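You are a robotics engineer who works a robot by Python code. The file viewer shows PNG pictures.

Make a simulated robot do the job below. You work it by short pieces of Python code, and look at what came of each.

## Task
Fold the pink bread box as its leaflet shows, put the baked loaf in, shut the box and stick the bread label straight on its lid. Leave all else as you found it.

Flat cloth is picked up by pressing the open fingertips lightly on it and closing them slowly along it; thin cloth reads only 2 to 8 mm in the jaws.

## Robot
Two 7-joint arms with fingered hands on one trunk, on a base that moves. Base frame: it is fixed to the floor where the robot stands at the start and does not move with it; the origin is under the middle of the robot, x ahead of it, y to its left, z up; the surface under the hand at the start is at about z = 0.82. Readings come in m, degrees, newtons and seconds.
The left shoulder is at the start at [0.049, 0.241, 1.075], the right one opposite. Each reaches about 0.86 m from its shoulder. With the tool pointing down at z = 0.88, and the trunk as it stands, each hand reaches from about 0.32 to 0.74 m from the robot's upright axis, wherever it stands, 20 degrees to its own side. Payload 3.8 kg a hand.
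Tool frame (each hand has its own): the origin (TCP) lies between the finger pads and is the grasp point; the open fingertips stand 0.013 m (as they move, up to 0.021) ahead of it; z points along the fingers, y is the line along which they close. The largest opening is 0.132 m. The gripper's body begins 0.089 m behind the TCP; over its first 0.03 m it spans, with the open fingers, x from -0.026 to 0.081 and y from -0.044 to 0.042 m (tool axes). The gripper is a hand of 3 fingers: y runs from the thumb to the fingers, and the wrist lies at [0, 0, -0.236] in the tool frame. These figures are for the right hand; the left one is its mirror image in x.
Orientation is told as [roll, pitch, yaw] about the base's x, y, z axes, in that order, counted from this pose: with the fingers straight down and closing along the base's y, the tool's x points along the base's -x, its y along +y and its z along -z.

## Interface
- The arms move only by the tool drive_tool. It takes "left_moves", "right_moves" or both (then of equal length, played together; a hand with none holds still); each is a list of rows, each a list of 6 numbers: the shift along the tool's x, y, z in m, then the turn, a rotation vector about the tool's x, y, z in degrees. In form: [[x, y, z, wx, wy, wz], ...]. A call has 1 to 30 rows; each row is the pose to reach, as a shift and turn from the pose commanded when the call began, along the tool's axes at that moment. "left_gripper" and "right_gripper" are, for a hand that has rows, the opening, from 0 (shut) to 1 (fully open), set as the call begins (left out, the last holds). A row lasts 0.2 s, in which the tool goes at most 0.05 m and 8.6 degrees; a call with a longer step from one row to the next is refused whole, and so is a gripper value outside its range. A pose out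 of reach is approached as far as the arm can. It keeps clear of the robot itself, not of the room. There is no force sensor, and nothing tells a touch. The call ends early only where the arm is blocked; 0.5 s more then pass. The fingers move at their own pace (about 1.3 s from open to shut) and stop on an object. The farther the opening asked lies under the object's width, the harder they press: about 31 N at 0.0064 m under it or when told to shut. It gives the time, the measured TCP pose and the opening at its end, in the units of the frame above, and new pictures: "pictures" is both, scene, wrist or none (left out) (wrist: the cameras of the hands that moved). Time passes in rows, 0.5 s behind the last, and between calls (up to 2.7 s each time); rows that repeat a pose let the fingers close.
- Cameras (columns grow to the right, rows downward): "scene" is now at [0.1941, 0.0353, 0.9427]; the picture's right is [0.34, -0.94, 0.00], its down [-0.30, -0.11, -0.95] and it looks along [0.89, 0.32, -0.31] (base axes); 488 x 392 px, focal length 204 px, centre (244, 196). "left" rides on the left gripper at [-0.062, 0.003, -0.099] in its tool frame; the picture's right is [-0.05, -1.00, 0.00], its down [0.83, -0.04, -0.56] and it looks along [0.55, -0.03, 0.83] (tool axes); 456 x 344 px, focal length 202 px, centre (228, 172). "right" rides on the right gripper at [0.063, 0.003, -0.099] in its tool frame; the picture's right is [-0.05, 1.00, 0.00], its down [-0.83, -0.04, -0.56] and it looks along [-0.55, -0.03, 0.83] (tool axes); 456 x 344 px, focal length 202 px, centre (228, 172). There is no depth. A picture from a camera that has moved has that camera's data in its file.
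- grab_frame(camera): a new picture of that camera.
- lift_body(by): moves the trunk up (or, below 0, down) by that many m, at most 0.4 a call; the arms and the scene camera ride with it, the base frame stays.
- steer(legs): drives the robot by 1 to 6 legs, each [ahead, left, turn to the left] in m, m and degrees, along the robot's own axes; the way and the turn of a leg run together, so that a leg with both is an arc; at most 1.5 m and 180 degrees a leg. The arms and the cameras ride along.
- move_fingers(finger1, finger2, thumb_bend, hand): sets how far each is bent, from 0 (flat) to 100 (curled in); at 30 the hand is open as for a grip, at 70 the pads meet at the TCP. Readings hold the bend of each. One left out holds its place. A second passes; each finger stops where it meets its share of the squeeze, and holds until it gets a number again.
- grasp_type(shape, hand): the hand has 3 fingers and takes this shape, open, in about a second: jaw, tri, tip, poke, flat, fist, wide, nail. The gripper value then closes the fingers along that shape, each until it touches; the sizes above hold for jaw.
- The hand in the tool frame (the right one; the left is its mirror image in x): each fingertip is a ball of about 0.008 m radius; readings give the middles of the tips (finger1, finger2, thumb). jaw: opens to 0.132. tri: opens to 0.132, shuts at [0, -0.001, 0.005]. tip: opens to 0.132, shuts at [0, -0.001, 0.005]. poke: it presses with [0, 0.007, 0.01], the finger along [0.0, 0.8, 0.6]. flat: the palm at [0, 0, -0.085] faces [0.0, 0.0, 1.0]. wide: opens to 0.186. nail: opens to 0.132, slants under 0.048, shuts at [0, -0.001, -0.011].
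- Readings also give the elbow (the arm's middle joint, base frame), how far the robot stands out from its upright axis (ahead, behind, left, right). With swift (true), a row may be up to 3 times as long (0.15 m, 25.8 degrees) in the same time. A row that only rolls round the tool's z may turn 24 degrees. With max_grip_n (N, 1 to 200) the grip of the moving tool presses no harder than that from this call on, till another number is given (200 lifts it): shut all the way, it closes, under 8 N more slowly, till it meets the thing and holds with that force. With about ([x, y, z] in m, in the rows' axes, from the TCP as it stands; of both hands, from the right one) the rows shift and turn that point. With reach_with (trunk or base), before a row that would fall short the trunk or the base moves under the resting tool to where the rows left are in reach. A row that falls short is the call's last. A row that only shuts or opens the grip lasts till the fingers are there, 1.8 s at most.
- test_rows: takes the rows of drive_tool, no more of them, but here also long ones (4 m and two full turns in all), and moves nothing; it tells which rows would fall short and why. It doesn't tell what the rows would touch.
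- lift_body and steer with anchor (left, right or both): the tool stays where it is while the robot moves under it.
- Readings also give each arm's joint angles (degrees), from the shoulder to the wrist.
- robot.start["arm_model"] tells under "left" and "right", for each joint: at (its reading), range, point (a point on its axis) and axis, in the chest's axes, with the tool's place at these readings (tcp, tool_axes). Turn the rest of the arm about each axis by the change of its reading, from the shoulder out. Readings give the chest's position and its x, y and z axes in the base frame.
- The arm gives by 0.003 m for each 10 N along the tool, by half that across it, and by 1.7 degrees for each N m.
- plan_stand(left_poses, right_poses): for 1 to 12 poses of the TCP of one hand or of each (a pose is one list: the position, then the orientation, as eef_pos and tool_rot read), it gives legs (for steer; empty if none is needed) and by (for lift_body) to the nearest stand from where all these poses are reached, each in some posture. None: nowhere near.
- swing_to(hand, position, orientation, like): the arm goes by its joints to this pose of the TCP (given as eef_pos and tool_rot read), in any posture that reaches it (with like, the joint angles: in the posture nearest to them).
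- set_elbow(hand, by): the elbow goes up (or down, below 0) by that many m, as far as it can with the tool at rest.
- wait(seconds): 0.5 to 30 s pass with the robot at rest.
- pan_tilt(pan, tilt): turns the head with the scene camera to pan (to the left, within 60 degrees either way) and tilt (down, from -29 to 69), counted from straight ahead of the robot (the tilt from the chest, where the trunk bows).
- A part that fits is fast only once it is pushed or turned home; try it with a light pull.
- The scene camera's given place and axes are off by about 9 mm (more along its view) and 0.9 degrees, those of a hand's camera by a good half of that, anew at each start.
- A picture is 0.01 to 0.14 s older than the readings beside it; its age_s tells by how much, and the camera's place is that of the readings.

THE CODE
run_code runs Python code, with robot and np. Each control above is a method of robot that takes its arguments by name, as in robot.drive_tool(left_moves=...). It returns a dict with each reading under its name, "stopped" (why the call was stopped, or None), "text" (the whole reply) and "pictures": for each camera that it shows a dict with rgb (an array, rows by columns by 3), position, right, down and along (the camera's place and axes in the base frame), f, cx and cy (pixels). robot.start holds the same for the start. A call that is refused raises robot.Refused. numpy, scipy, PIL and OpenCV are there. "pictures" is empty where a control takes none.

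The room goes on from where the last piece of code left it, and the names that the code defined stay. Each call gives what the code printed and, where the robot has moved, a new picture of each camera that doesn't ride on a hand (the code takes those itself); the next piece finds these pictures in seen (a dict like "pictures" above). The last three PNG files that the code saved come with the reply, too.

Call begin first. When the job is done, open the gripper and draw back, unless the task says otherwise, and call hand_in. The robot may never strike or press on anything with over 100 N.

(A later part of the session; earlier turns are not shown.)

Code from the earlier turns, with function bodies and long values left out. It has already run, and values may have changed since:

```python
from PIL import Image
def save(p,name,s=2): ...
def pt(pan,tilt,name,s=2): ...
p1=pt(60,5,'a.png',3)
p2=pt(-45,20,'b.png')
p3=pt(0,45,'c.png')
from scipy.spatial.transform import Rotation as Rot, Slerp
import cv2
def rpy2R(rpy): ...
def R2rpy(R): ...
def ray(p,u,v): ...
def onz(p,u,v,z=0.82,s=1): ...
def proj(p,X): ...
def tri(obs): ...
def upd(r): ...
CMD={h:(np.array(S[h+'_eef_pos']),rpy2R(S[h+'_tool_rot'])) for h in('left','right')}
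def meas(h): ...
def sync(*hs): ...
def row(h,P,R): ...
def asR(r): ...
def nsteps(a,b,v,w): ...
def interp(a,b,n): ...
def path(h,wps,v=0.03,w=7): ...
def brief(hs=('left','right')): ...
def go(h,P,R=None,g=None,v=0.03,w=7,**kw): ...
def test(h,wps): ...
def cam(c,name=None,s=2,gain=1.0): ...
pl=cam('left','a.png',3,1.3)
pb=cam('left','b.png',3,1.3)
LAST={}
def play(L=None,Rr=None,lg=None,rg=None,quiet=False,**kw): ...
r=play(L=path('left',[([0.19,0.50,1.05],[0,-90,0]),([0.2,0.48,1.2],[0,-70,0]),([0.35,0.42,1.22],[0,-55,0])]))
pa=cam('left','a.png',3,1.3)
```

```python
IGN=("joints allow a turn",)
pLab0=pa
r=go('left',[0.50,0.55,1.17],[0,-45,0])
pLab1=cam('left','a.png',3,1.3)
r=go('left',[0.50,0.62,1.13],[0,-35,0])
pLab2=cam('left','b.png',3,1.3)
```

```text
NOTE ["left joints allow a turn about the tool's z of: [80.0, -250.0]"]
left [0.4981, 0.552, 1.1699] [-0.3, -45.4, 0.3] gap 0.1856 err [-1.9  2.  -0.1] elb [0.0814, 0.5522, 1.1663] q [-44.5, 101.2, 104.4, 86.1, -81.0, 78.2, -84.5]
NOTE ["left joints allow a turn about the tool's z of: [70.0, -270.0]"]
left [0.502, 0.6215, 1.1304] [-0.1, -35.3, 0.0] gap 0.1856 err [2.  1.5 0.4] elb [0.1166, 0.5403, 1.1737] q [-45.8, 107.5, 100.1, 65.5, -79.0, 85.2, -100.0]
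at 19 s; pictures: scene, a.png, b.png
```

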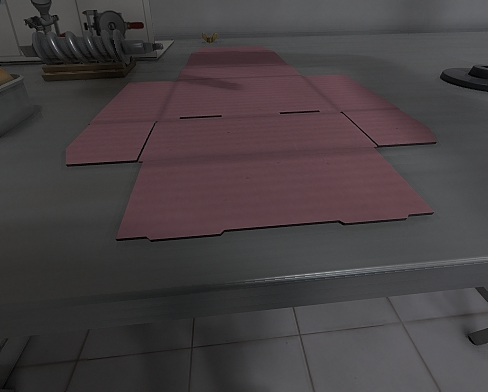

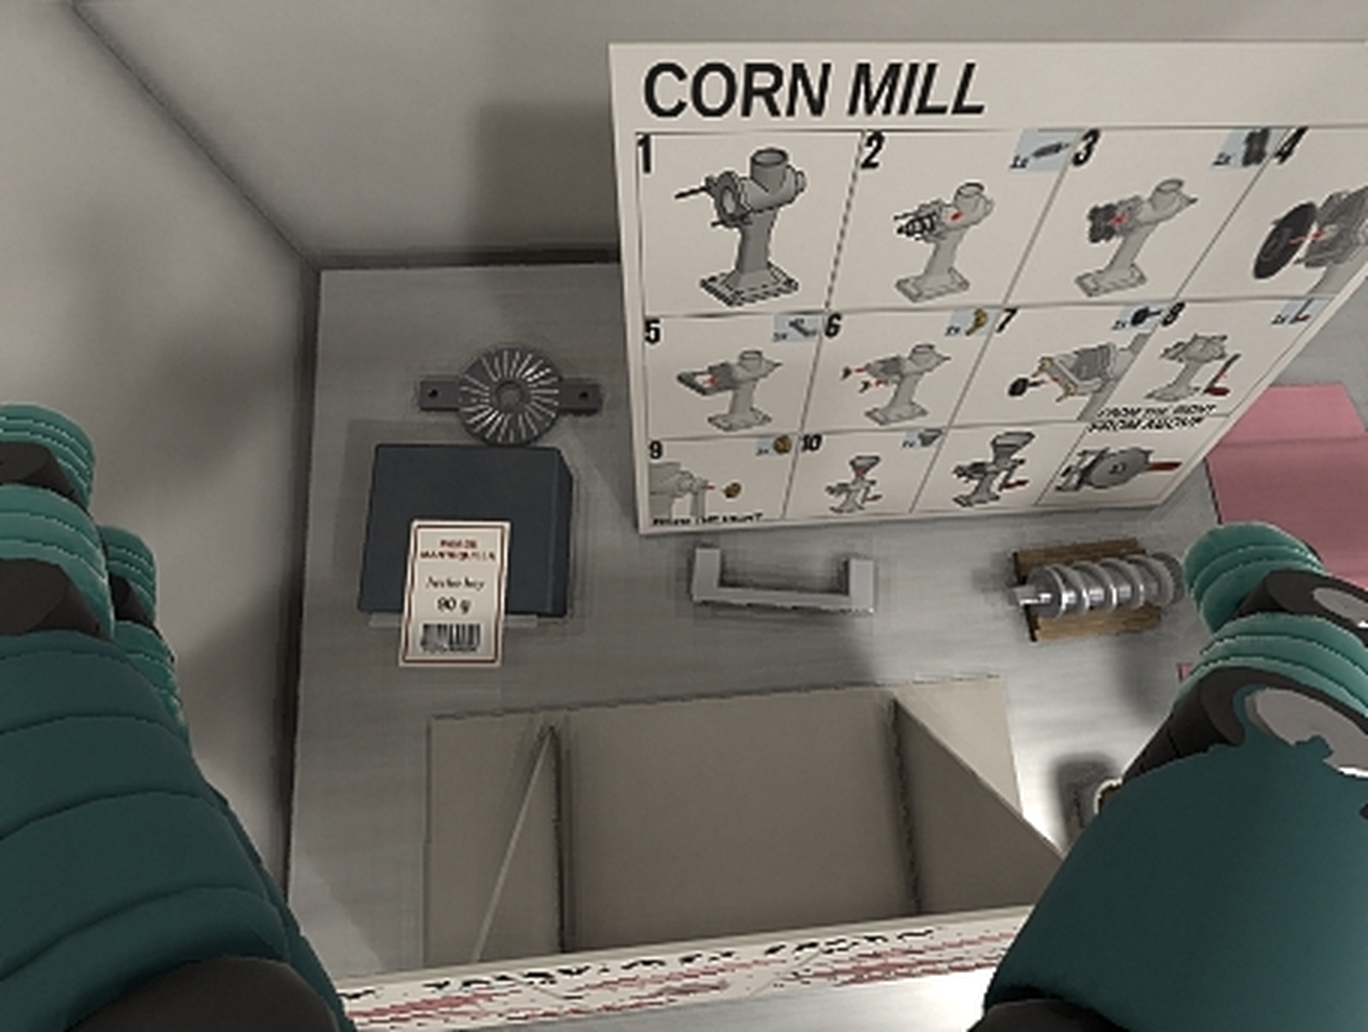

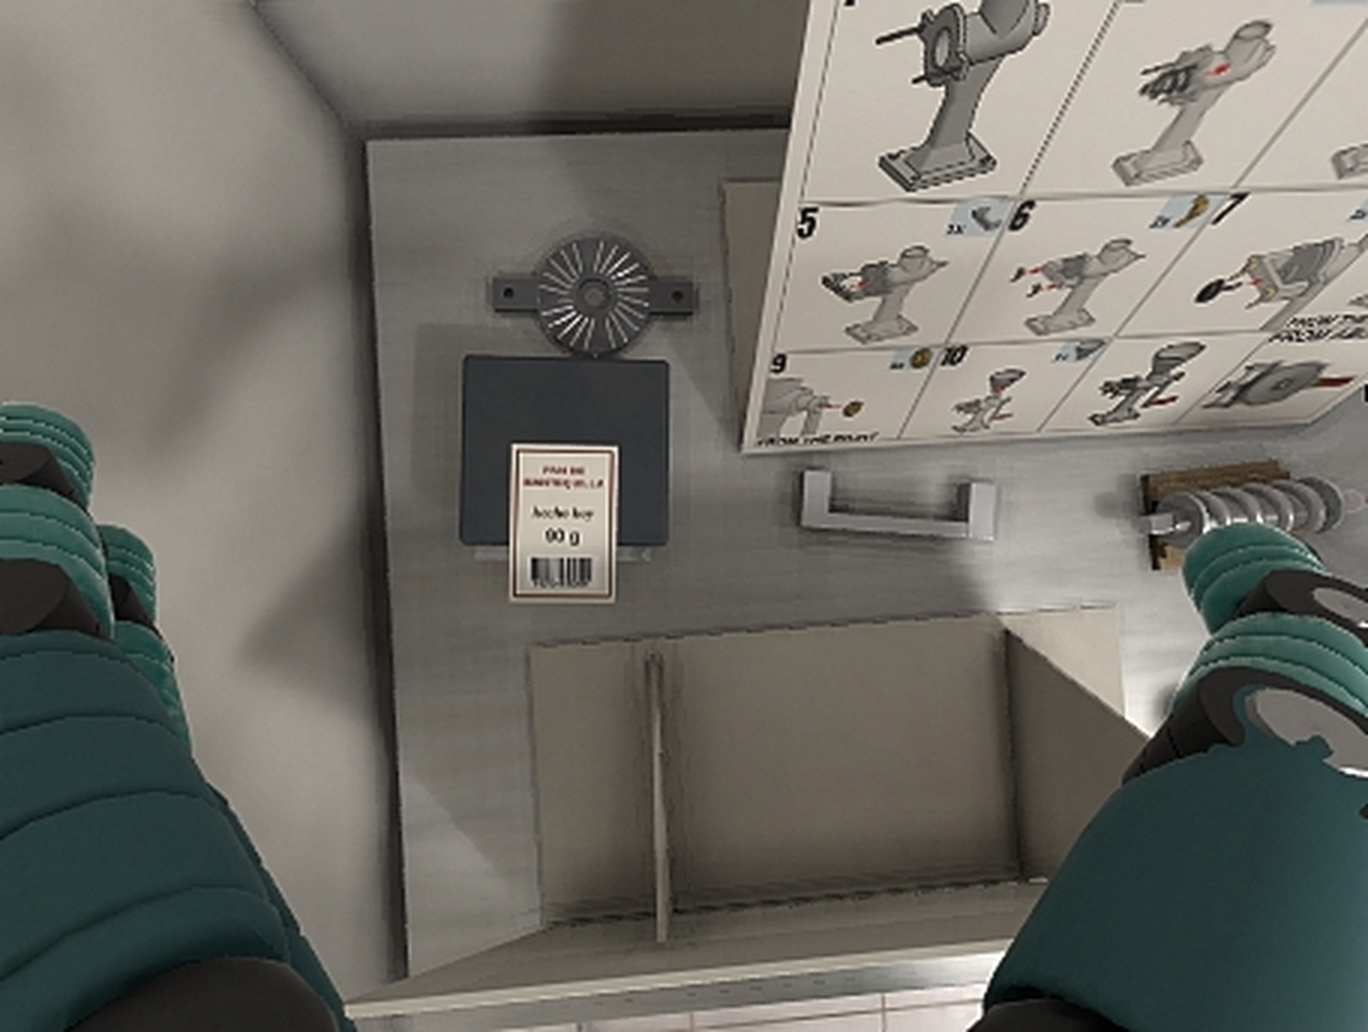

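```python
def T3(obs,s=3): return tri([(p,u/s,v/s) for p,u,v in obs])
pts={'lab_fl':[(pLab0,292,417),(pLab1,412,520),(pLab2,512,444)],
'lab_fr':[(pLab0,376,419),(pLab1,510,521),(pLab2,619,445)],
'lab_nl':[(pLab0,264,526),(pLab1,399,666),(pLab2,509,602)],
'lab_nr':[(pLab0,352,528),(pLab1,501,667),(pLab2,615,602)],
'disp_fl':[(pLab0,271,364),(pLab1,374,445),(pLab2,464,355)],
'disp_fr':[(pLab0,423,367),(pLab1,560,448),(pLab2,668,360)],
'disp_nl':[(pLab0,237,485),(pLab1,358,611),(pLab2,459,544)],
'disp_nr':[(pLab0,402,489),(pLab1,556,615),(pLab2,668,546)],
'tab_fl':[(pLab0,258,262),(pLab1,321,270),(pLab2,367,141)],
'corn_bl':[(pLab0,499,457),(pLab1,640,534),(pLab2,742,452)],
'corn_tl':[(pLab0,411,31),(pLab1,610,43)],
'foot_l':[(pLab1,428,718),(pLab2,530,647)],
'foot_r':[(pLab1,1000,677),(pLab2,1116,605)],
'bread_tr':[(pLab0,967,504),(pl,1014,123),(pb,1128,145),(p1,790,313)],
'bread_br':[(pLab0,845,816),(pl,1023,733),(p1,553,948)],
}
PT={}
for k,o in pts.items():
    X,e=T3(o); PT[k]=X; print(k,X,e)
```

```text
lab_fl [0.541  0.7149 0.904 ] [[1.3, -0.6], [-0.4, -0.2], [-1.0, 1.3]]
lab_fr [0.5441 0.6543 0.9006] [[0.5, -0.3], [-0.0, -0.4], [-0.6, 0.9]]
lab_nl [0.4518 0.7133 0.9001] [[1.6, -0.6], [-0.6, -0.2], [-0.9, 1.2]]
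lab_nr [0.4537 0.6529 0.8974] [[1.0, -0.4], [-0.5, -0.4], [-0.5, 1.1]]
disp_fl [0.5898 0.7452 0.9023] [[1.2, -0.7], [-0.0, -0.5], [-1.3, 1.8]]
disp_fr [0.5947 0.6274 0.9   ] [[0.4, -0.2], [-0.4, -0.5], [-0.1, 1.0]]
disp_nl [0.4836 0.7433 0.8981] [[1.4, -0.4], [-0.7, -0.2], [-0.8, 1.1]]
disp_nr [0.4868 0.623  0.8972] [[1.0, -0.3], [-1.0, -0.6], [-0.1, 1.3]]
tab_fl [0.7502 0.838  0.8394] [[0.9, -0.7], [-0.2, 0.1], [-0.8, 1.1]]
corn_bl [0.5519 0.575  0.8296] [[0.8, -0.6], [-0.4, -0.4], [-0.6, 1.3]]
corn_tl [0.6896 0.5844 1.0969] [[0.0, 0.0], [-0.0, 0.0]]
foot_l [0.4151 0.713  0.8361] [[0.4, -0.6], [-0.4, 0.6]]
foot_r [0.4557 0.2915 0.8096] [[0.1, -0.3], [-0.1, 0.3]]
bread_tr [0.4144 0.288  1.0842] [[1.2, -1.1], [-0.4, 2.5], [-2.0, 1.7], [-1.1, -2.8]]
bread_br [0.2667 0.2728 0.8188] [[1.4, -1.0], [-1.2, 1.3], [-2.1, -1.1]]
at 19 s; pictures: none, as the robot has not moved
```

```python
def extra_lines(r): return [l for l in r['text'].split('\n') if l.split(':')[0] not in robot.start and 'joints allow a turn' not in l]
def play(L=None,Rr=None,lg=None,rg=None,quiet=False,**kw):
    n=max(len(L or []),len(Rr or []))
    if L: L=L+[L[-1]]*(n-len(L))
    if Rr: Rr=Rr+[Rr[-1]]*(n-len(Rr))
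    hs=[h for h,x in(('left',L),('right',Rr)) if x]
    for i in range(0,n,30):
        a=dict(kw)
        if L:
            a['left_moves']=[row('left',*x) for x in L[i:i+30]]
            if lg is not None and i==0: a['left_gripper']=float(lg)
        if Rr:
            a['right_moves']=[row('right',*x) for x in Rr[i:i+30]]
            if rg is not None and i==0: a['right_gripper']=float(rg)
        r=upd(robot.drive_tool(**a)); LAST['r']=r
        if L: CMD['left']=L[i:i+30][-1]
        if Rr: CMD['right']=Rr[i:i+30][-1]
        extra=extra_lines(r)
        if extra: print('NOTE',extra)
        if r['stopped'] or any('short' in l for l in extra):
            print('STOPPED',r['stopped']); brief(hs); sync(*hs); r['bad']=True; return r
    if not quiet: brief(hs)
    r['bad']=False
    return r
def cam(c,name=None,s=2,gain=1.0):
    p=robot.grab_frame(camera=c)['pictures'][c]; p['cam']=c
    if c!='scene': p['tool']=meas(c)
    if name: 
        q=dict(p); q['rgb']=np.clip(p['rgb'].astype(float)*gain,0,255).astype(np.uint8); save(q,name,s)
    return p
go('left',[0.45,0.35,1.2],[0,-35,0])
upd(robot.grasp_type(shape='wide',hand='right'))
RV=[]
go('right',[0.42,-0.01,1.05],[0,25,0]); RV.append(cam('right','a.png',3,1.2))
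go('right',[0.44,0.10,0.98],[0,25,0]); RV.append(cam('right','b.png',3,1.2))
go('right',[0.40,-0.10,1.0],[0,10,45]); RV.append(cam('right','c.png',3,1.2))
```

```text
left [0.4502, 0.3508, 1.2002] [0.0, -35.4, -0.2] gap 0.1856 err [0.2 0.8 0.2] elb [0.1552, 0.5206, 1.2021] q [-27.6, 116.8, 105.3, 103.8, -79.4, 100.8, -49.4]
right [0.4213, -0.0107, 1.0492] [0.2, 25.0, 0.3] gap 0.1858 err [ 1.3 -0.7 -0.8] elb [0.4013, -0.2708, 1.1715] q [127.0, 39.5, -64.4, 78.6, 127.2, -113.1, -10.8]
right [0.4386, 0.0991, 0.9786] [0.1, 25.0, 0.1] gap 0.1858 err [-1.4 -0.9 -1.4] elb [0.394, -0.1622, 1.1618] q [130.6, 20.6, -76.7, 58.2, 125.7, -104.7, -19.2]
right [0.3975, -0.0965, 0.9991] [0.1, 9.9, 45.4] gap 0.1858 err [-2.5  3.5 -0.9] elb [0.3665, -0.3576, 1.1925] q [127.6, 56.7, -71.3, 110.2, 117.1, -103.2, -50.6]
at 27 s; pictures: scene, a.png, b.png, c.png
```

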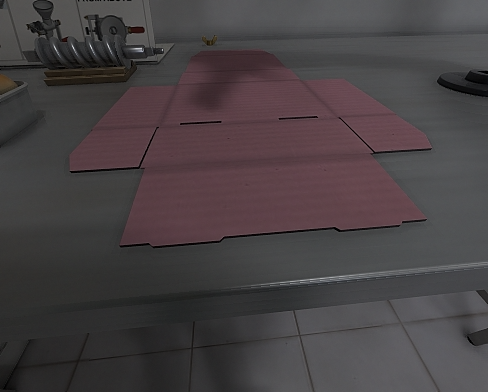

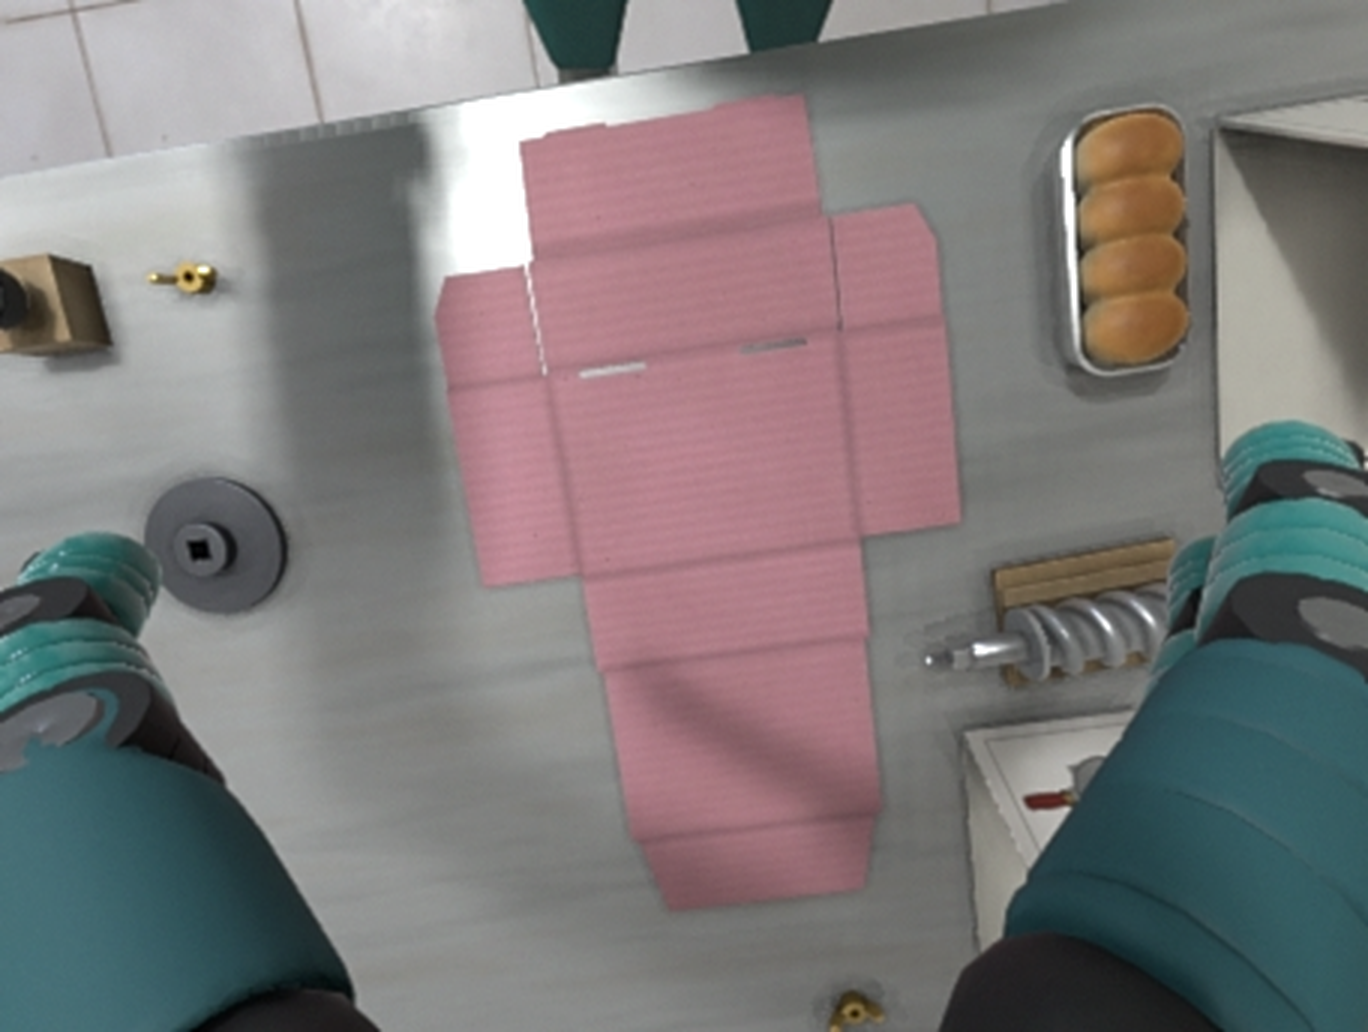

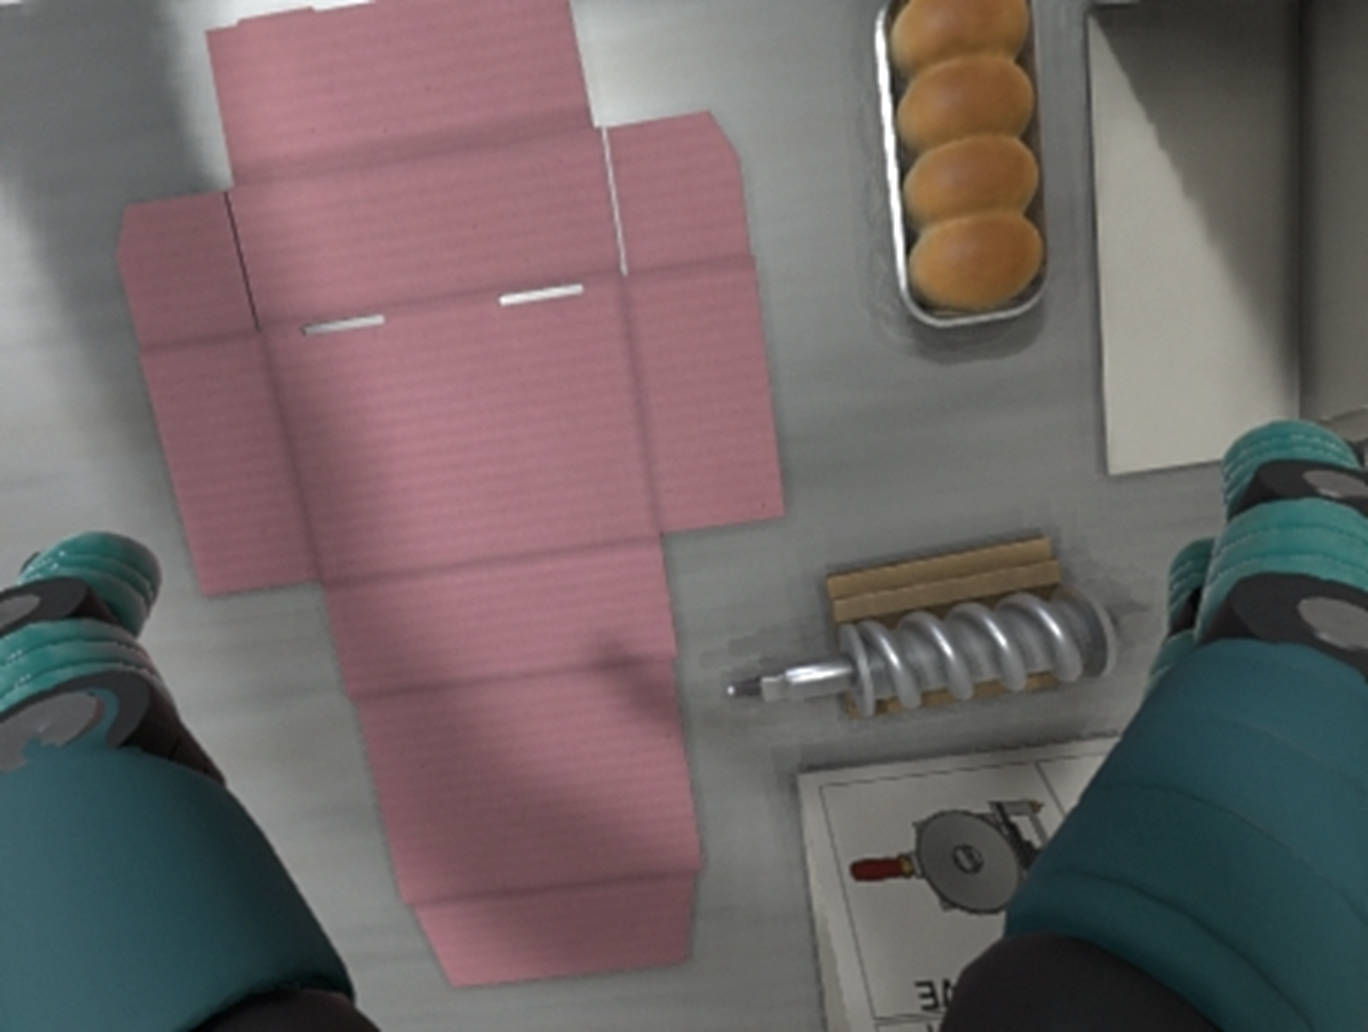

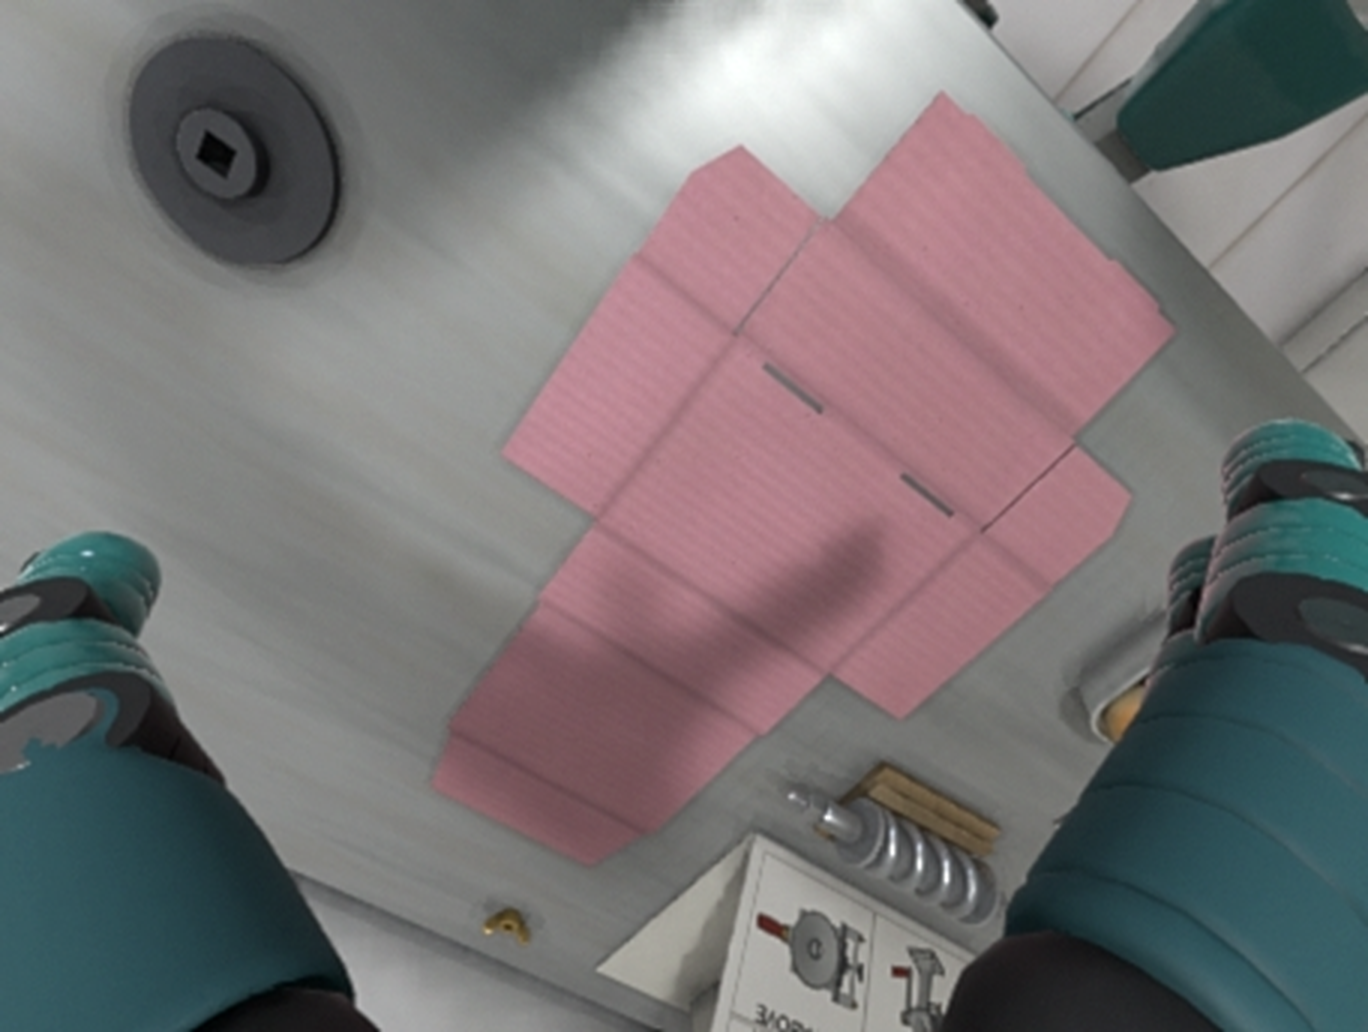

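```python
go('right',[0.40,-0.28,1.05],[0,0,0])
LV=[]
go('left',[0.42,0.15,1.18],[0,-25,0],quiet=True)
go('left',[0.45,0.02,1.05],[0,-25,0]); LV.append(cam('left','a.png',3,1.2))
go('left',[0.48,0.10,0.99],[0,-35,-20]); LV.append(cam('left','b.png',3,1.2))
go('left',[0.43,0.04,1.0],[0,-15,-70]); LV.append(cam('left','c.png',3,1.2))
```

```text
right [0.4014, -0.2792, 1.0479] [0.1, -0.2, 0.1] gap 0.1858 err [ 1.4  0.8 -2.1] elb [0.2275, -0.5053, 1.197] q [127.8, 93.3, -68.4, 117.4, 118.6, -104.8, -32.4]
NOTE ['left hand out of reach, approached as far as the arm can: row 2 (row 2: joint 2 at its end (1 is at the shoulder); short by 0.019 m and 0.0 degrees)']
STOPPED None
left [0.4283, 0.1256, 1.1573] [-0.4, -25.1, 0.5] gap 0.1856 err [-21.7 105.6 107.3] elb [0.243, 0.3966, 1.2843] q [-18.8, 146.7, 95.1, 105.1, -67.8, 95.9, -17.5]
left [0.4827, 0.1026, 0.9899] [0.3, -35.2, -20.5] gap 0.1856 err [ 2.7  2.6 -0.1] elb [0.2671, 0.432, 1.2198] q [-36.3, 141.4, 84.1, 125.7, -96.9, 63.3, -22.0]
NOTE ['left hand out of reach, approached as far as the arm can: row 6 (row 6: joint 2 at its end (1 is at the shoulder); short by 0.009 m and 5.0 degrees)']
STOPPED None
left [0.4487, 0.0636, 0.9956] [2.2, -22.0, -53.7] gap 0.1856 err [18.7 23.6 -4.4] elb [0.2877, 0.4107, 1.2197] q [-41.3, 146.7, 92.2, 115.1, -74.6, 67.1, -65.7]
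at 34 s; pictures: scene, a.png, b.png, c.png
```

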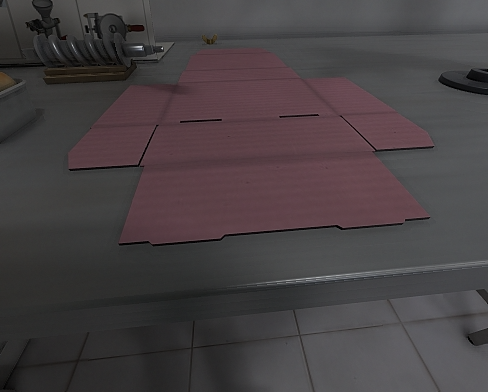

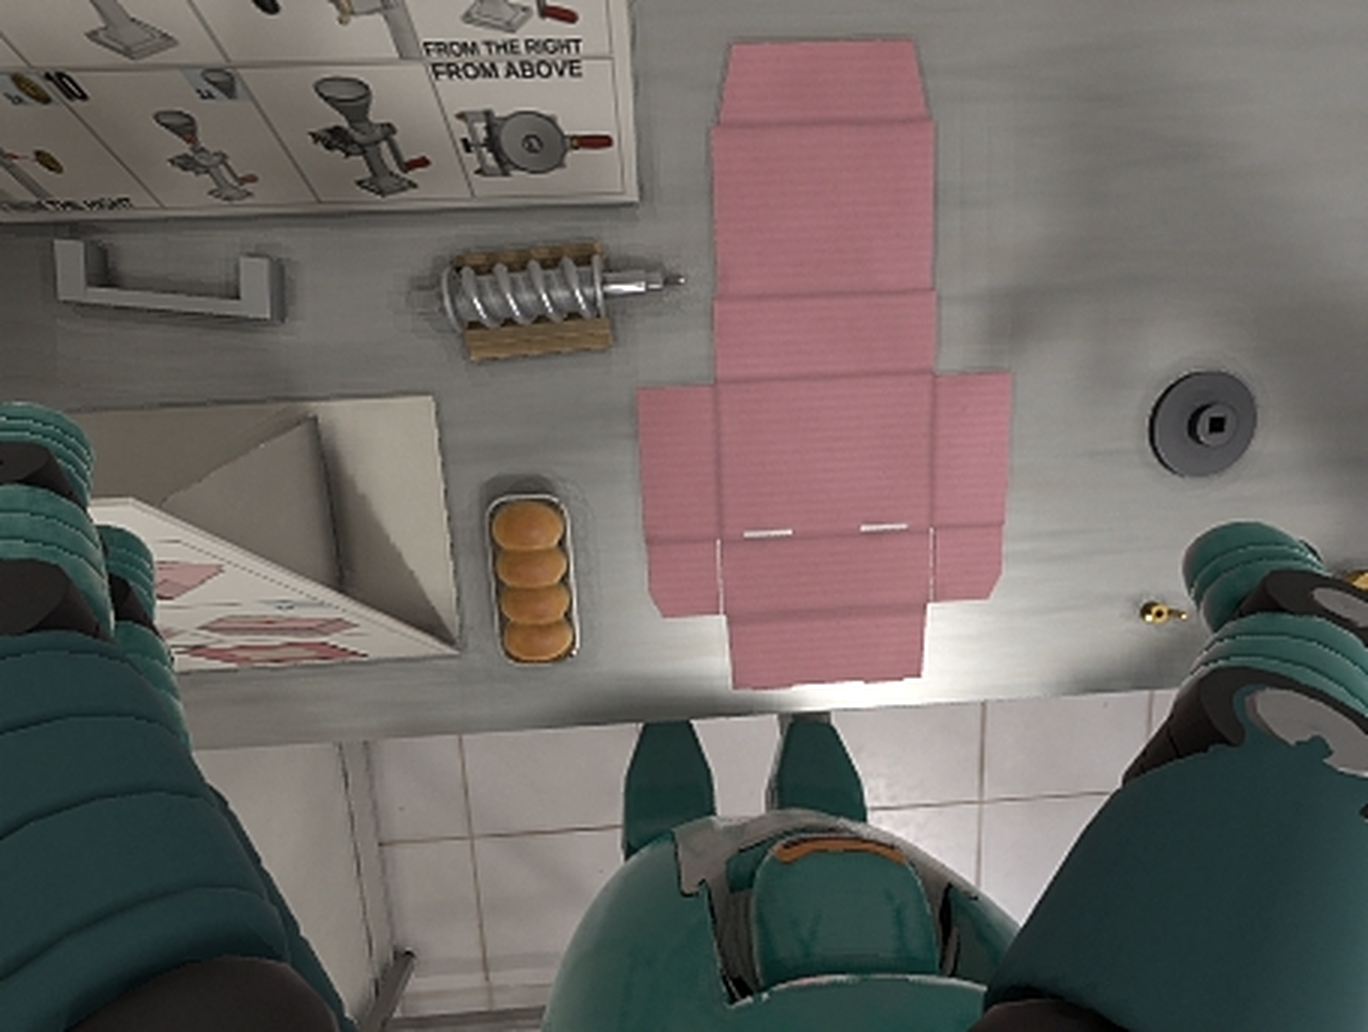

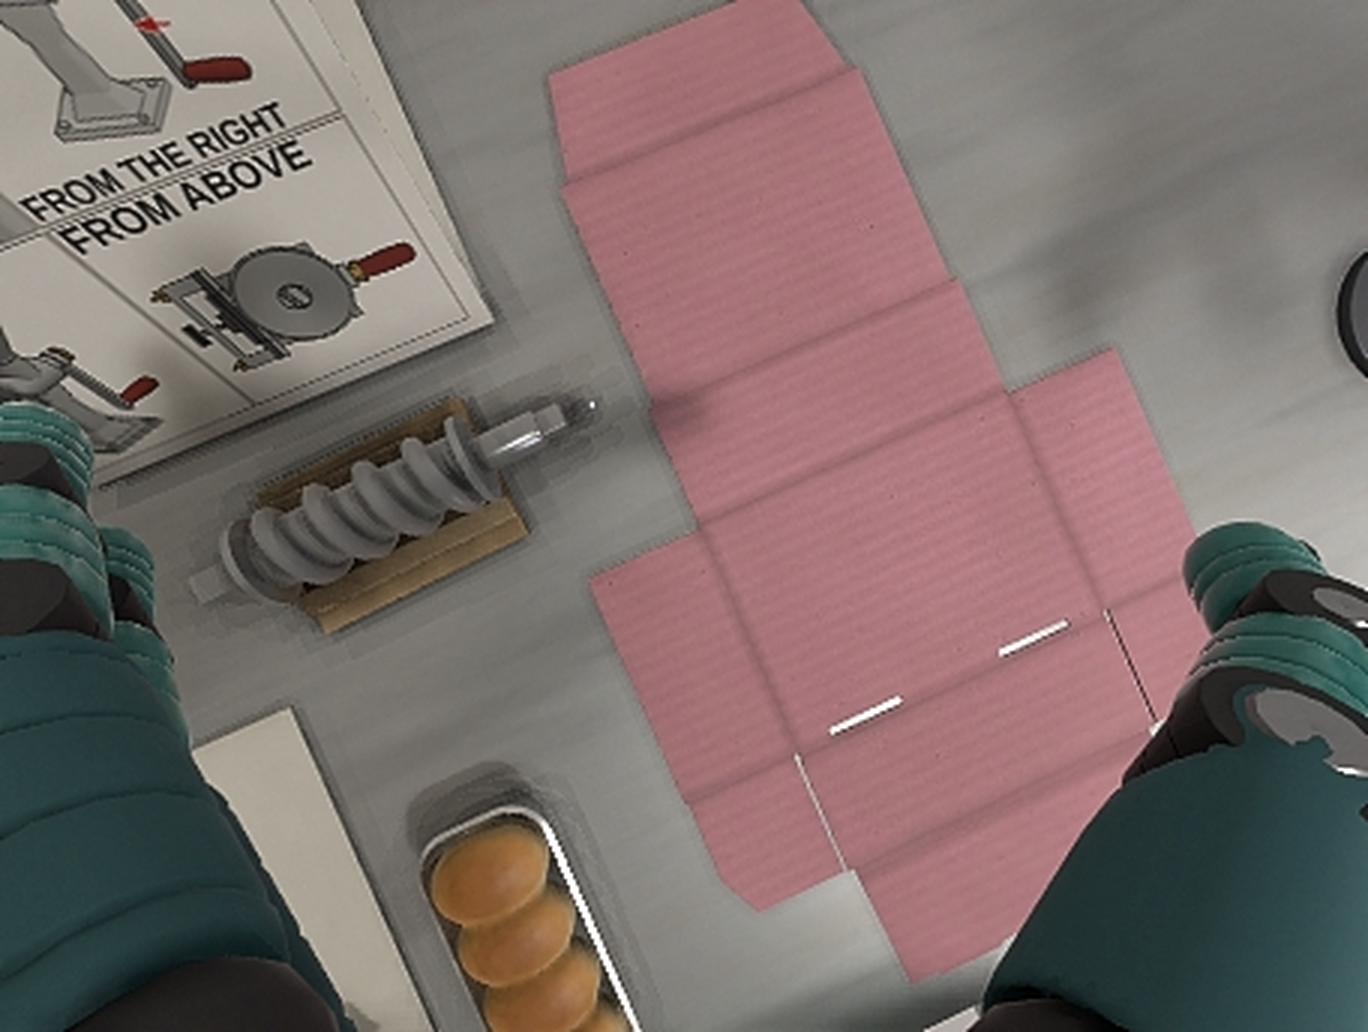

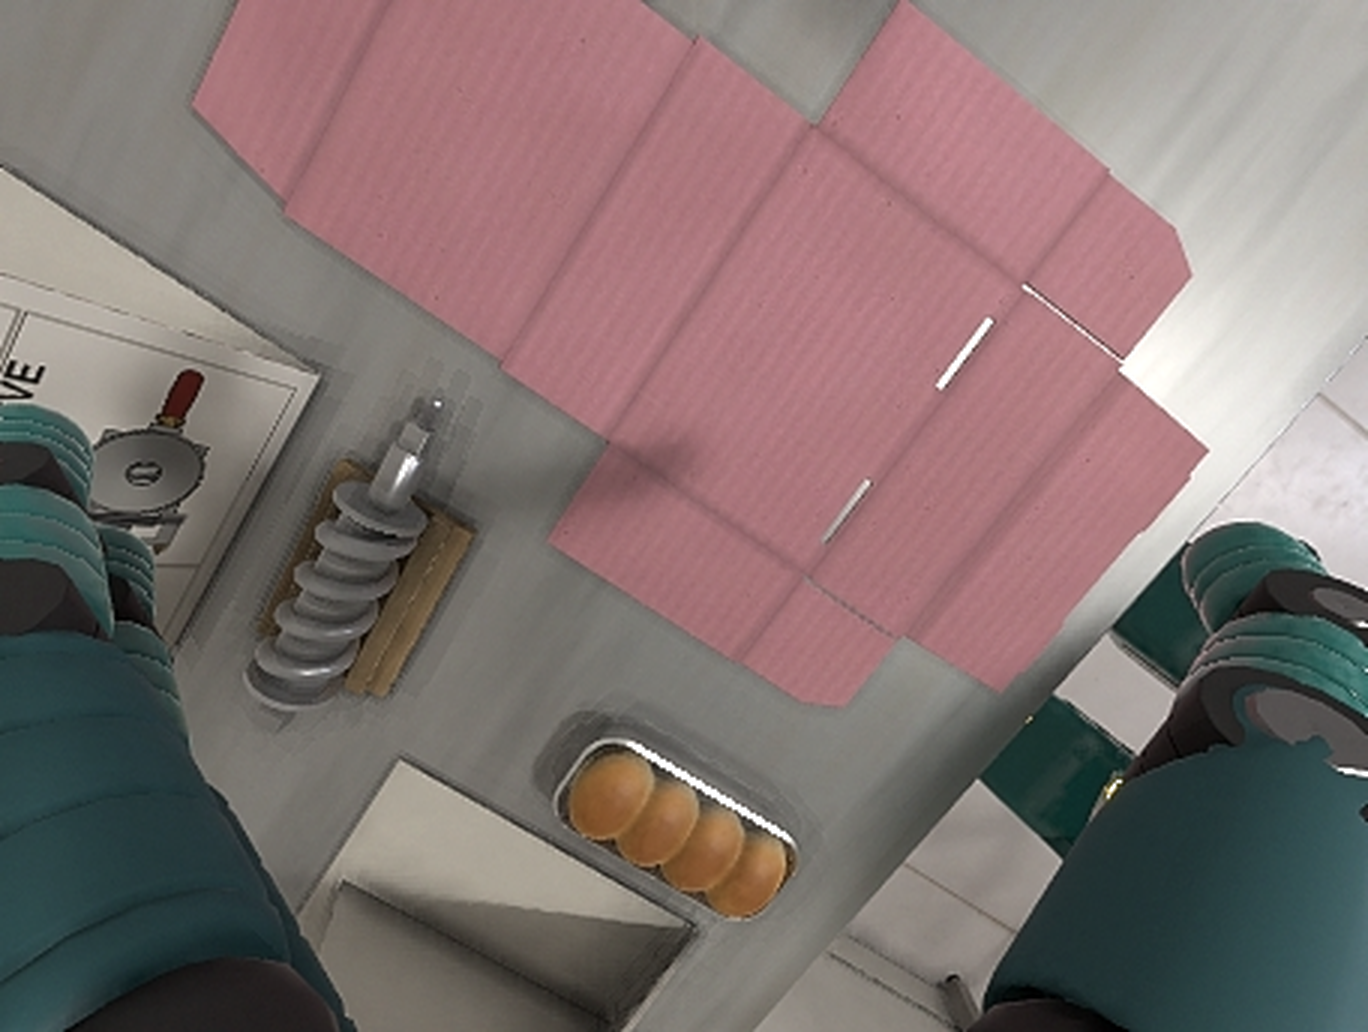

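```python
from scipy.optimize import least_squares
for p in (pl,pb,pLab0,pLab1,pLab2): p['cam']='left'
for p in (p1,p2,p3): p['cam']='scene'
OBS=[
(RV[0],3,dict(inL=(804,95),inR=(520,143),earL=(917,203),earR=(444,277),sideL=(961,521),sideR=(483,587),cL=(862,538),cR=(581,574),tuckL=(864,889),tuckR=(670,911),sLo=(806,342),sLi=(742,350),sRi=(646,366),sRo=(580,375),corn_br=(964,731),disc=(199,550))),
(RV[1],3,dict(inR=(206,32),earL=(710,111),earR=(125,206),sideL=(786,516),sideR=(203,596),cL=(662,533),cR=(321,581),tuckL=(686,962),tuckR=(452,987),sLo=(582,288),sLi=(500,301),sRi=(383,320),sRo=(303,331),foot_r=(1109,474),corn_br=(799,773))),
(RV[2],3,dict(inR=(943,91),inL=(1175,330),earR=(741,145),earL=(1131,495),sideR=(502,454),sideL=(901,719),cR=(596,519),cL=(832,675),tuckR=(431,785),tuckL=(595,866),sRo=(765,365),sRi=(822,412),sLi=(902,475),sLo=(952,514),corn_br=(754,836),disc=(215,153))),
(LV[0],3,dict(inL=(733,689),inR=(921,677),earL=(662,618),earR=(991,598),sideL=(638,389),sideR=(1012,373),cL=(714,384),cR=(936,375),tuckL=(731,43),tuckR=(912,40),sLo=(744,535),sLi=(792,532),sRi=(861,528),sRo=(907,526),foot_r=(433,396),corn_br=(638,201),bread_br=(460,652),disc=(1217,425))),
(LV[1],3,dict(inL=(912,983),earL=(758,911),sideL=(588,579),sideR=(1114,347),cL=(699,530),cR=(1009,392),tuckL=(549,74),sLo=(831,732),sLi=(901,699),sRi=(1000,654),sRo=(1068,623),foot_r=(291,707),corn_br=(494,323))),
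(LV[2],3,dict(inL=(1003,693),inR=(1210,450),earL=(847,707),earR=(1193,275),sideL=(549,541),cL=(608,442),cR=(816,126),tuckL=(192,105),sLo=(823,543),sLi=(869,481),sRi=(939,388),sRo=(991,319),foot_r=(400,758),corn_br=(321,373))),
(p3,2,dict(inL=(235,480),inR=(863,428),earL=(134,331),earR=(870,288),sideL=(258,168),sideR=(692,152),sLo=(361,239),sLi=(442,235),sRi=(559,228),sRo=(637,225))),
(p1,3,dict(bread_tr=(790,313),bread_br=(553,948),sideL=(1114,876),tuckL=(1316,771))),
(pl,3,dict(bread_tr=(1014,123),bread_br=(1023,733),bread_tl=(54,45))),
(pLab0,3,dict(bread_tr=(967,504),bread_br=(845,816),tuckL=(986,353),tuckR=(1100,351),sideL=(964,565),corn_tl=(411,31),corn_bl=(499,457),tab_fl=(258,262),lab_fl=(292,417),lab_fr=(376,419),lab_nl=(264,526),lab_nr=(352,528),disp_fl=(271,364),disp_fr=(423,367),disp_nl=(237,485),disp_nr=(402,489))),
(pLab1,3,dict(corn_tl=(610,43),corn_bl=(640,534),tab_fl=(321,270),foot_l=(428,718),foot_r=(1000,677),lab_fl=(412,520),lab_fr=(510,521),lab_nl=(399,666),lab_nr=(501,667),disp_fl=(374,445),disp_fr=(560,448),disp_nl=(358,611),disp_nr=(556,615))),
(pLab2,3,dict(corn_bl=(742,452),tab_fl=(367,141),foot_l=(530,647),foot_r=(1116,605),lab_fl=(512,444),lab_fr=(619,445),lab_nl=(509,602),lab_nr=(615,602),disp_fl=(464,355),disp_fr=(668,360),disp_nl=(459,544),disp_nr=(668,546))),
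]
CAL={c:np.zeros(8) for c in('left','right','scene')}
def camRT(p,c=None):
    c=CAL[p['cam']] if c is None else c
    M=np.array([p['right'],p['down'],p['along']]).T
    return np.array(p['position'])+M@c[:3], M@Rot.from_rotvec(c[3:6]).as_matrix(), p['f']*(1+c[6]), c[7]
def proj(p,X,c=None,e=None):
    o,M,f,k=camRT(p,c)
    if e is not None: o=o+e[:3]; M=Rot.from_rotvec(e[3:]).as_matrix()@M
    Y=(np.array(X,float)-o)@M; xy=Y[...,:2]/Y[...,2:]
    xy=xy*(1+k*(xy**2).sum(-1,keepdims=True))
    return xy*f+[p['cx'],p['cy']]
def ray(p,u,v):
    o,M,f,k=camRT(p); xy0=np.array([(u-p['cx'])/f,(v-p['cy'])/f]); xy=xy0.copy()
    for i in range(15): xy=xy0/(1+k*(xy@xy))
    d=M@np.r_[xy,1]; return o,d/np.linalg.norm(d)
names=sorted({k for _,_,d in OBS for k in d if sum(k in dd for _,_,dd in OBS)>1})
X0=np.array([tri([(p,d[k][0]/s,d[k][1]/s) for p,s,d in OBS if k in d])[0] for k in names])
cams=['left','right','scene']
def resid(x,pr=False):
    C={c:x[8*i:8*i+8] for i,c in enumerate(cams)}; E=x[24:24+6*len(OBS)].reshape(-1,6); X=x[24+6*len(OBS):].reshape(-1,3); r=[]
    for j,(p,s,d) in enumerate(OBS):
        ks=[k for k in d if k in names]
        e=proj(p,X[[names.index(k) for k in ks]],C[p['cam']],E[j])-np.array([d[k] for k in ks])/s
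        if pr: print(j,p['cam'],np.round(np.sqrt((e**2).mean()),2),np.round(np.abs(e).max(),2),np.round(E[j,:3]*1000,1),np.round(np.degrees(E[j,3:]),2))
        r+=list(e.ravel()/0.4)
    for c in cams:
        f=1.7 if c=='scene' else 1
        r+=list(C[c]/np.array([.004*f]*3+[.006*f]*3+[.01,.03]))
    r+=list((E/np.array([.0007]*3+[.002]*3)).ravel())
    return np.array(r)
sol=least_squares(resid,np.r_[np.zeros(24+6*len(OBS)),X0.ravel()],loss='soft_l1',x_scale=0.01)
resid(sol.x,True)
for i,c in enumerate(cams): CAL[c]=sol.x[8*i:8*i+8].copy(); print(c,CAL[c][:3]*1000,np.degrees(CAL[c][3:6]),CAL[c][6:])
PT=dict(zip(names,sol.x[24+6*len(OBS):].reshape(-1,3)))
for k in names: print(k,PT[k])
```

```text
0 right 0.27 0.76 [-0.3 -0.3 -1.3] [-0.04  0.13  0.02]
1 right 0.18 0.43 [0.1 0.1 0.1] [0.01 0.   0.02]
2 right 0.46 1.73 [-0.2  0.2  1. ] [ 0.15 -0.03 -0.01]
3 left 0.28 0.91 [ 0.5 -0.1  0.5] [-0.06 -0.12  0.01]
4 left 0.25 0.59 [-0.1 -0.5  0.4] [-0.16  0.13 -0.03]
5 left 0.38 1.14 [ 0.2  0.6 -0.8] [ 0.08 -0.12 -0.05]
6 scene 0.39 1.57 [ 0.2  0.  -0.1] [ 0.   -0.01  0.01]
7 scene 0.1 0.17 [-0.2 -0.1 -0.1] [ 0.02  0.01 -0.01]
8 left 0.06 0.1 [ 0.2  0.3 -0. ] [ 0.   -0.01  0.06]
9 left 0.18 0.41 [-0.1 -0.2 -0.2] [-0.04  0.01 -0.01]
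10 left 0.22 0.62 [ 0.3  0.1 -0.1] [ 0.   -0.02 -0.02]
11 left 0.22 0.53 [-0.6  0.   0.2] [0.01 0.08 0.02]
left [-0.8105  0.4505  1.9222] [-0.2612  0.8026  0.1408] [0.0033 0.0012]
right [ 3.3785 -2.0671 -0.6468] [ 0.0525  0.0906 -0.0935] [-0.0014  0.0016]
scene [-4.5146 -0.8993 -0.8245] [ 0.6563 -0.1598  0.3061] [ 0.0004 -0.0022]
bread_br [0.2627 0.2723 0.8237]
bread_tr [0.4102 0.2876 1.0843]
cL [0.4716 0.0907 0.8215]
cR [ 0.4877 -0.0721  0.8194]
corn_bl [0.5509 0.5684 0.8224]
corn_br [0.5924 0.1509 0.8218]
corn_tl [0.6996 0.5825 1.0841]
disc [ 0.4614 -0.284   0.8325]
disp_fl [0.591  0.7416 0.8912]
disp_fr [0.5954 0.6225 0.8897]
disp_nl [0.4832 0.7385 0.891 ]
disp_nr [0.4858 0.6181 0.8905]
earL [0.2937 0.1195 0.8194]
earR [ 0.3183 -0.1348  0.8193]
foot_l [0.4147 0.7063 0.8384]
foot_r [0.4528 0.2922 0.8195]
inL [0.2372 0.0617 0.8192]
inR [ 0.2518 -0.0887  0.8189]
lab_fl [0.5411 0.7104 0.8953]
lab_fr [0.5438 0.6495 0.8923]
lab_nl [0.4511 0.7083 0.8942]
lab_nr [0.4527 0.6479 0.8916]
sLi [0.3651 0.0251 0.8196]
sLo [0.3615 0.061  0.8195]
sRi [ 0.3706 -0.0276  0.82  ]
sRo [ 0.3737 -0.064   0.8199]
sideL [0.4654 0.1474 0.8197]
sideR [ 0.4924 -0.1296  0.8198]
tab_fl [0.757  0.8367 0.8202]
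tuckL [0.6963 0.0918 0.8202]
tuckR [ 0.7068 -0.031   0.8211]
at 34 s; pictures: none, as the robot has not moved
```

```python
from PIL import ImageDraw
dv=(PT['sideL']-PT['sideR'])+(PT['earL']-PT['earR'])+(PT['inL']-PT['inR'])+(PT['cL']-PT['cR'])
yaw0=np.degrees(np.arctan2(-dv[0],dv[1])); print(yaw0)
def frame(o,yaw): return np.array(o,float),Rot.from_euler('z',yaw,degrees=True).as_matrix()
o=(PT['sLo']+PT['sRo']+PT['sLi']+PT['sRi'])/4
F0=frame([o[0],o[1],0.8197],yaw0)
for k in ['inL','inR','earL','earR','sideL','sideR','cL','cR','tuckL','tuckR','sLo','sLi','sRi','sRo']: print(k,np.round(F0[1].T@(PT[k]-F0[0])*1000,1))
def ortho(p,F,ur,vr,h=0,res=0.0005,grid=0.01,gain=1.2,name=None):
    us=np.arange(ur[1],ur[0],-res); vs=np.arange(vr[1],vr[0],-res)
    U,V=np.meshgrid(us,vs,indexing='ij'); X=F[0]+np.stack([U,V,np.full_like(U,h)],-1)@F[1].T
    q=proj(p,X).astype(np.float32)-0.5
    im=cv2.remap(p['rgb'],q[...,0],q[...,1],cv2.INTER_CUBIC); im=Image.fromarray(np.clip(im*gain,0,255).astype(np.uint8)); d=ImageDraw.Draw(im)
    if grid:
        for u in np.arange(np.ceil(ur[0]/grid),ur[1]/grid)*grid:
            y=(ur[1]-u)/res; d.line([0,y,12,y],fill=(255,255,0)); d.text((14,y-5),'%d'%round(u*1000),fill=(255,255,0))
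            for v in np.arange(np.ceil(vr[0]/grid),vr[1]/grid)*grid: d.point([(vr[1]-v)/res,y],fill=(0,0,255))
        for i,v in enumerate(np.arange(np.ceil(vr[0]/grid),vr[1]/grid)*grid):
            x=(vr[1]-v)/res; d.line([x,0,x,10],fill=(255,255,0)); d.text((x-8,12+10*(i%2)),'%d'%round(v*1000),fill=(255,255,0))
    if name: im.save(name)
    return im
ortho(LV[2],F0,(-0.15,0.2),(-0.16,0.16),res=0.0003,name='a.png')
ortho(LV[1],F0,(0.05,0.36),(-0.16,0.16),res=0.0003,name='b.png')
```

```text
5.572085342123347
inL [-123.8   75.4   -0.5]
inR [-123.8  -75.7   -0.8]
earL [-62.  127.5  -0.3]
earR [ -62.1 -128.    -0.4]
sideL [111.7 138.6  -0. ]
sideR [ 111.7 -139.7    0.1]
cL [112.3  81.6   1.8]
cR [112.5 -82.   -0.3]
tuckL [336.1  60.9   0.5]
tuckR [334.6 -62.4   1.4]
sLo [-0.1 62.7 -0.2]
sLi [-0.1 26.6 -0.1]
sRi [  0.3 -26.4   0.3]
sRo [ -0.1 -62.9   0.2]
at 34 s; pictures: a.png, b.png
```

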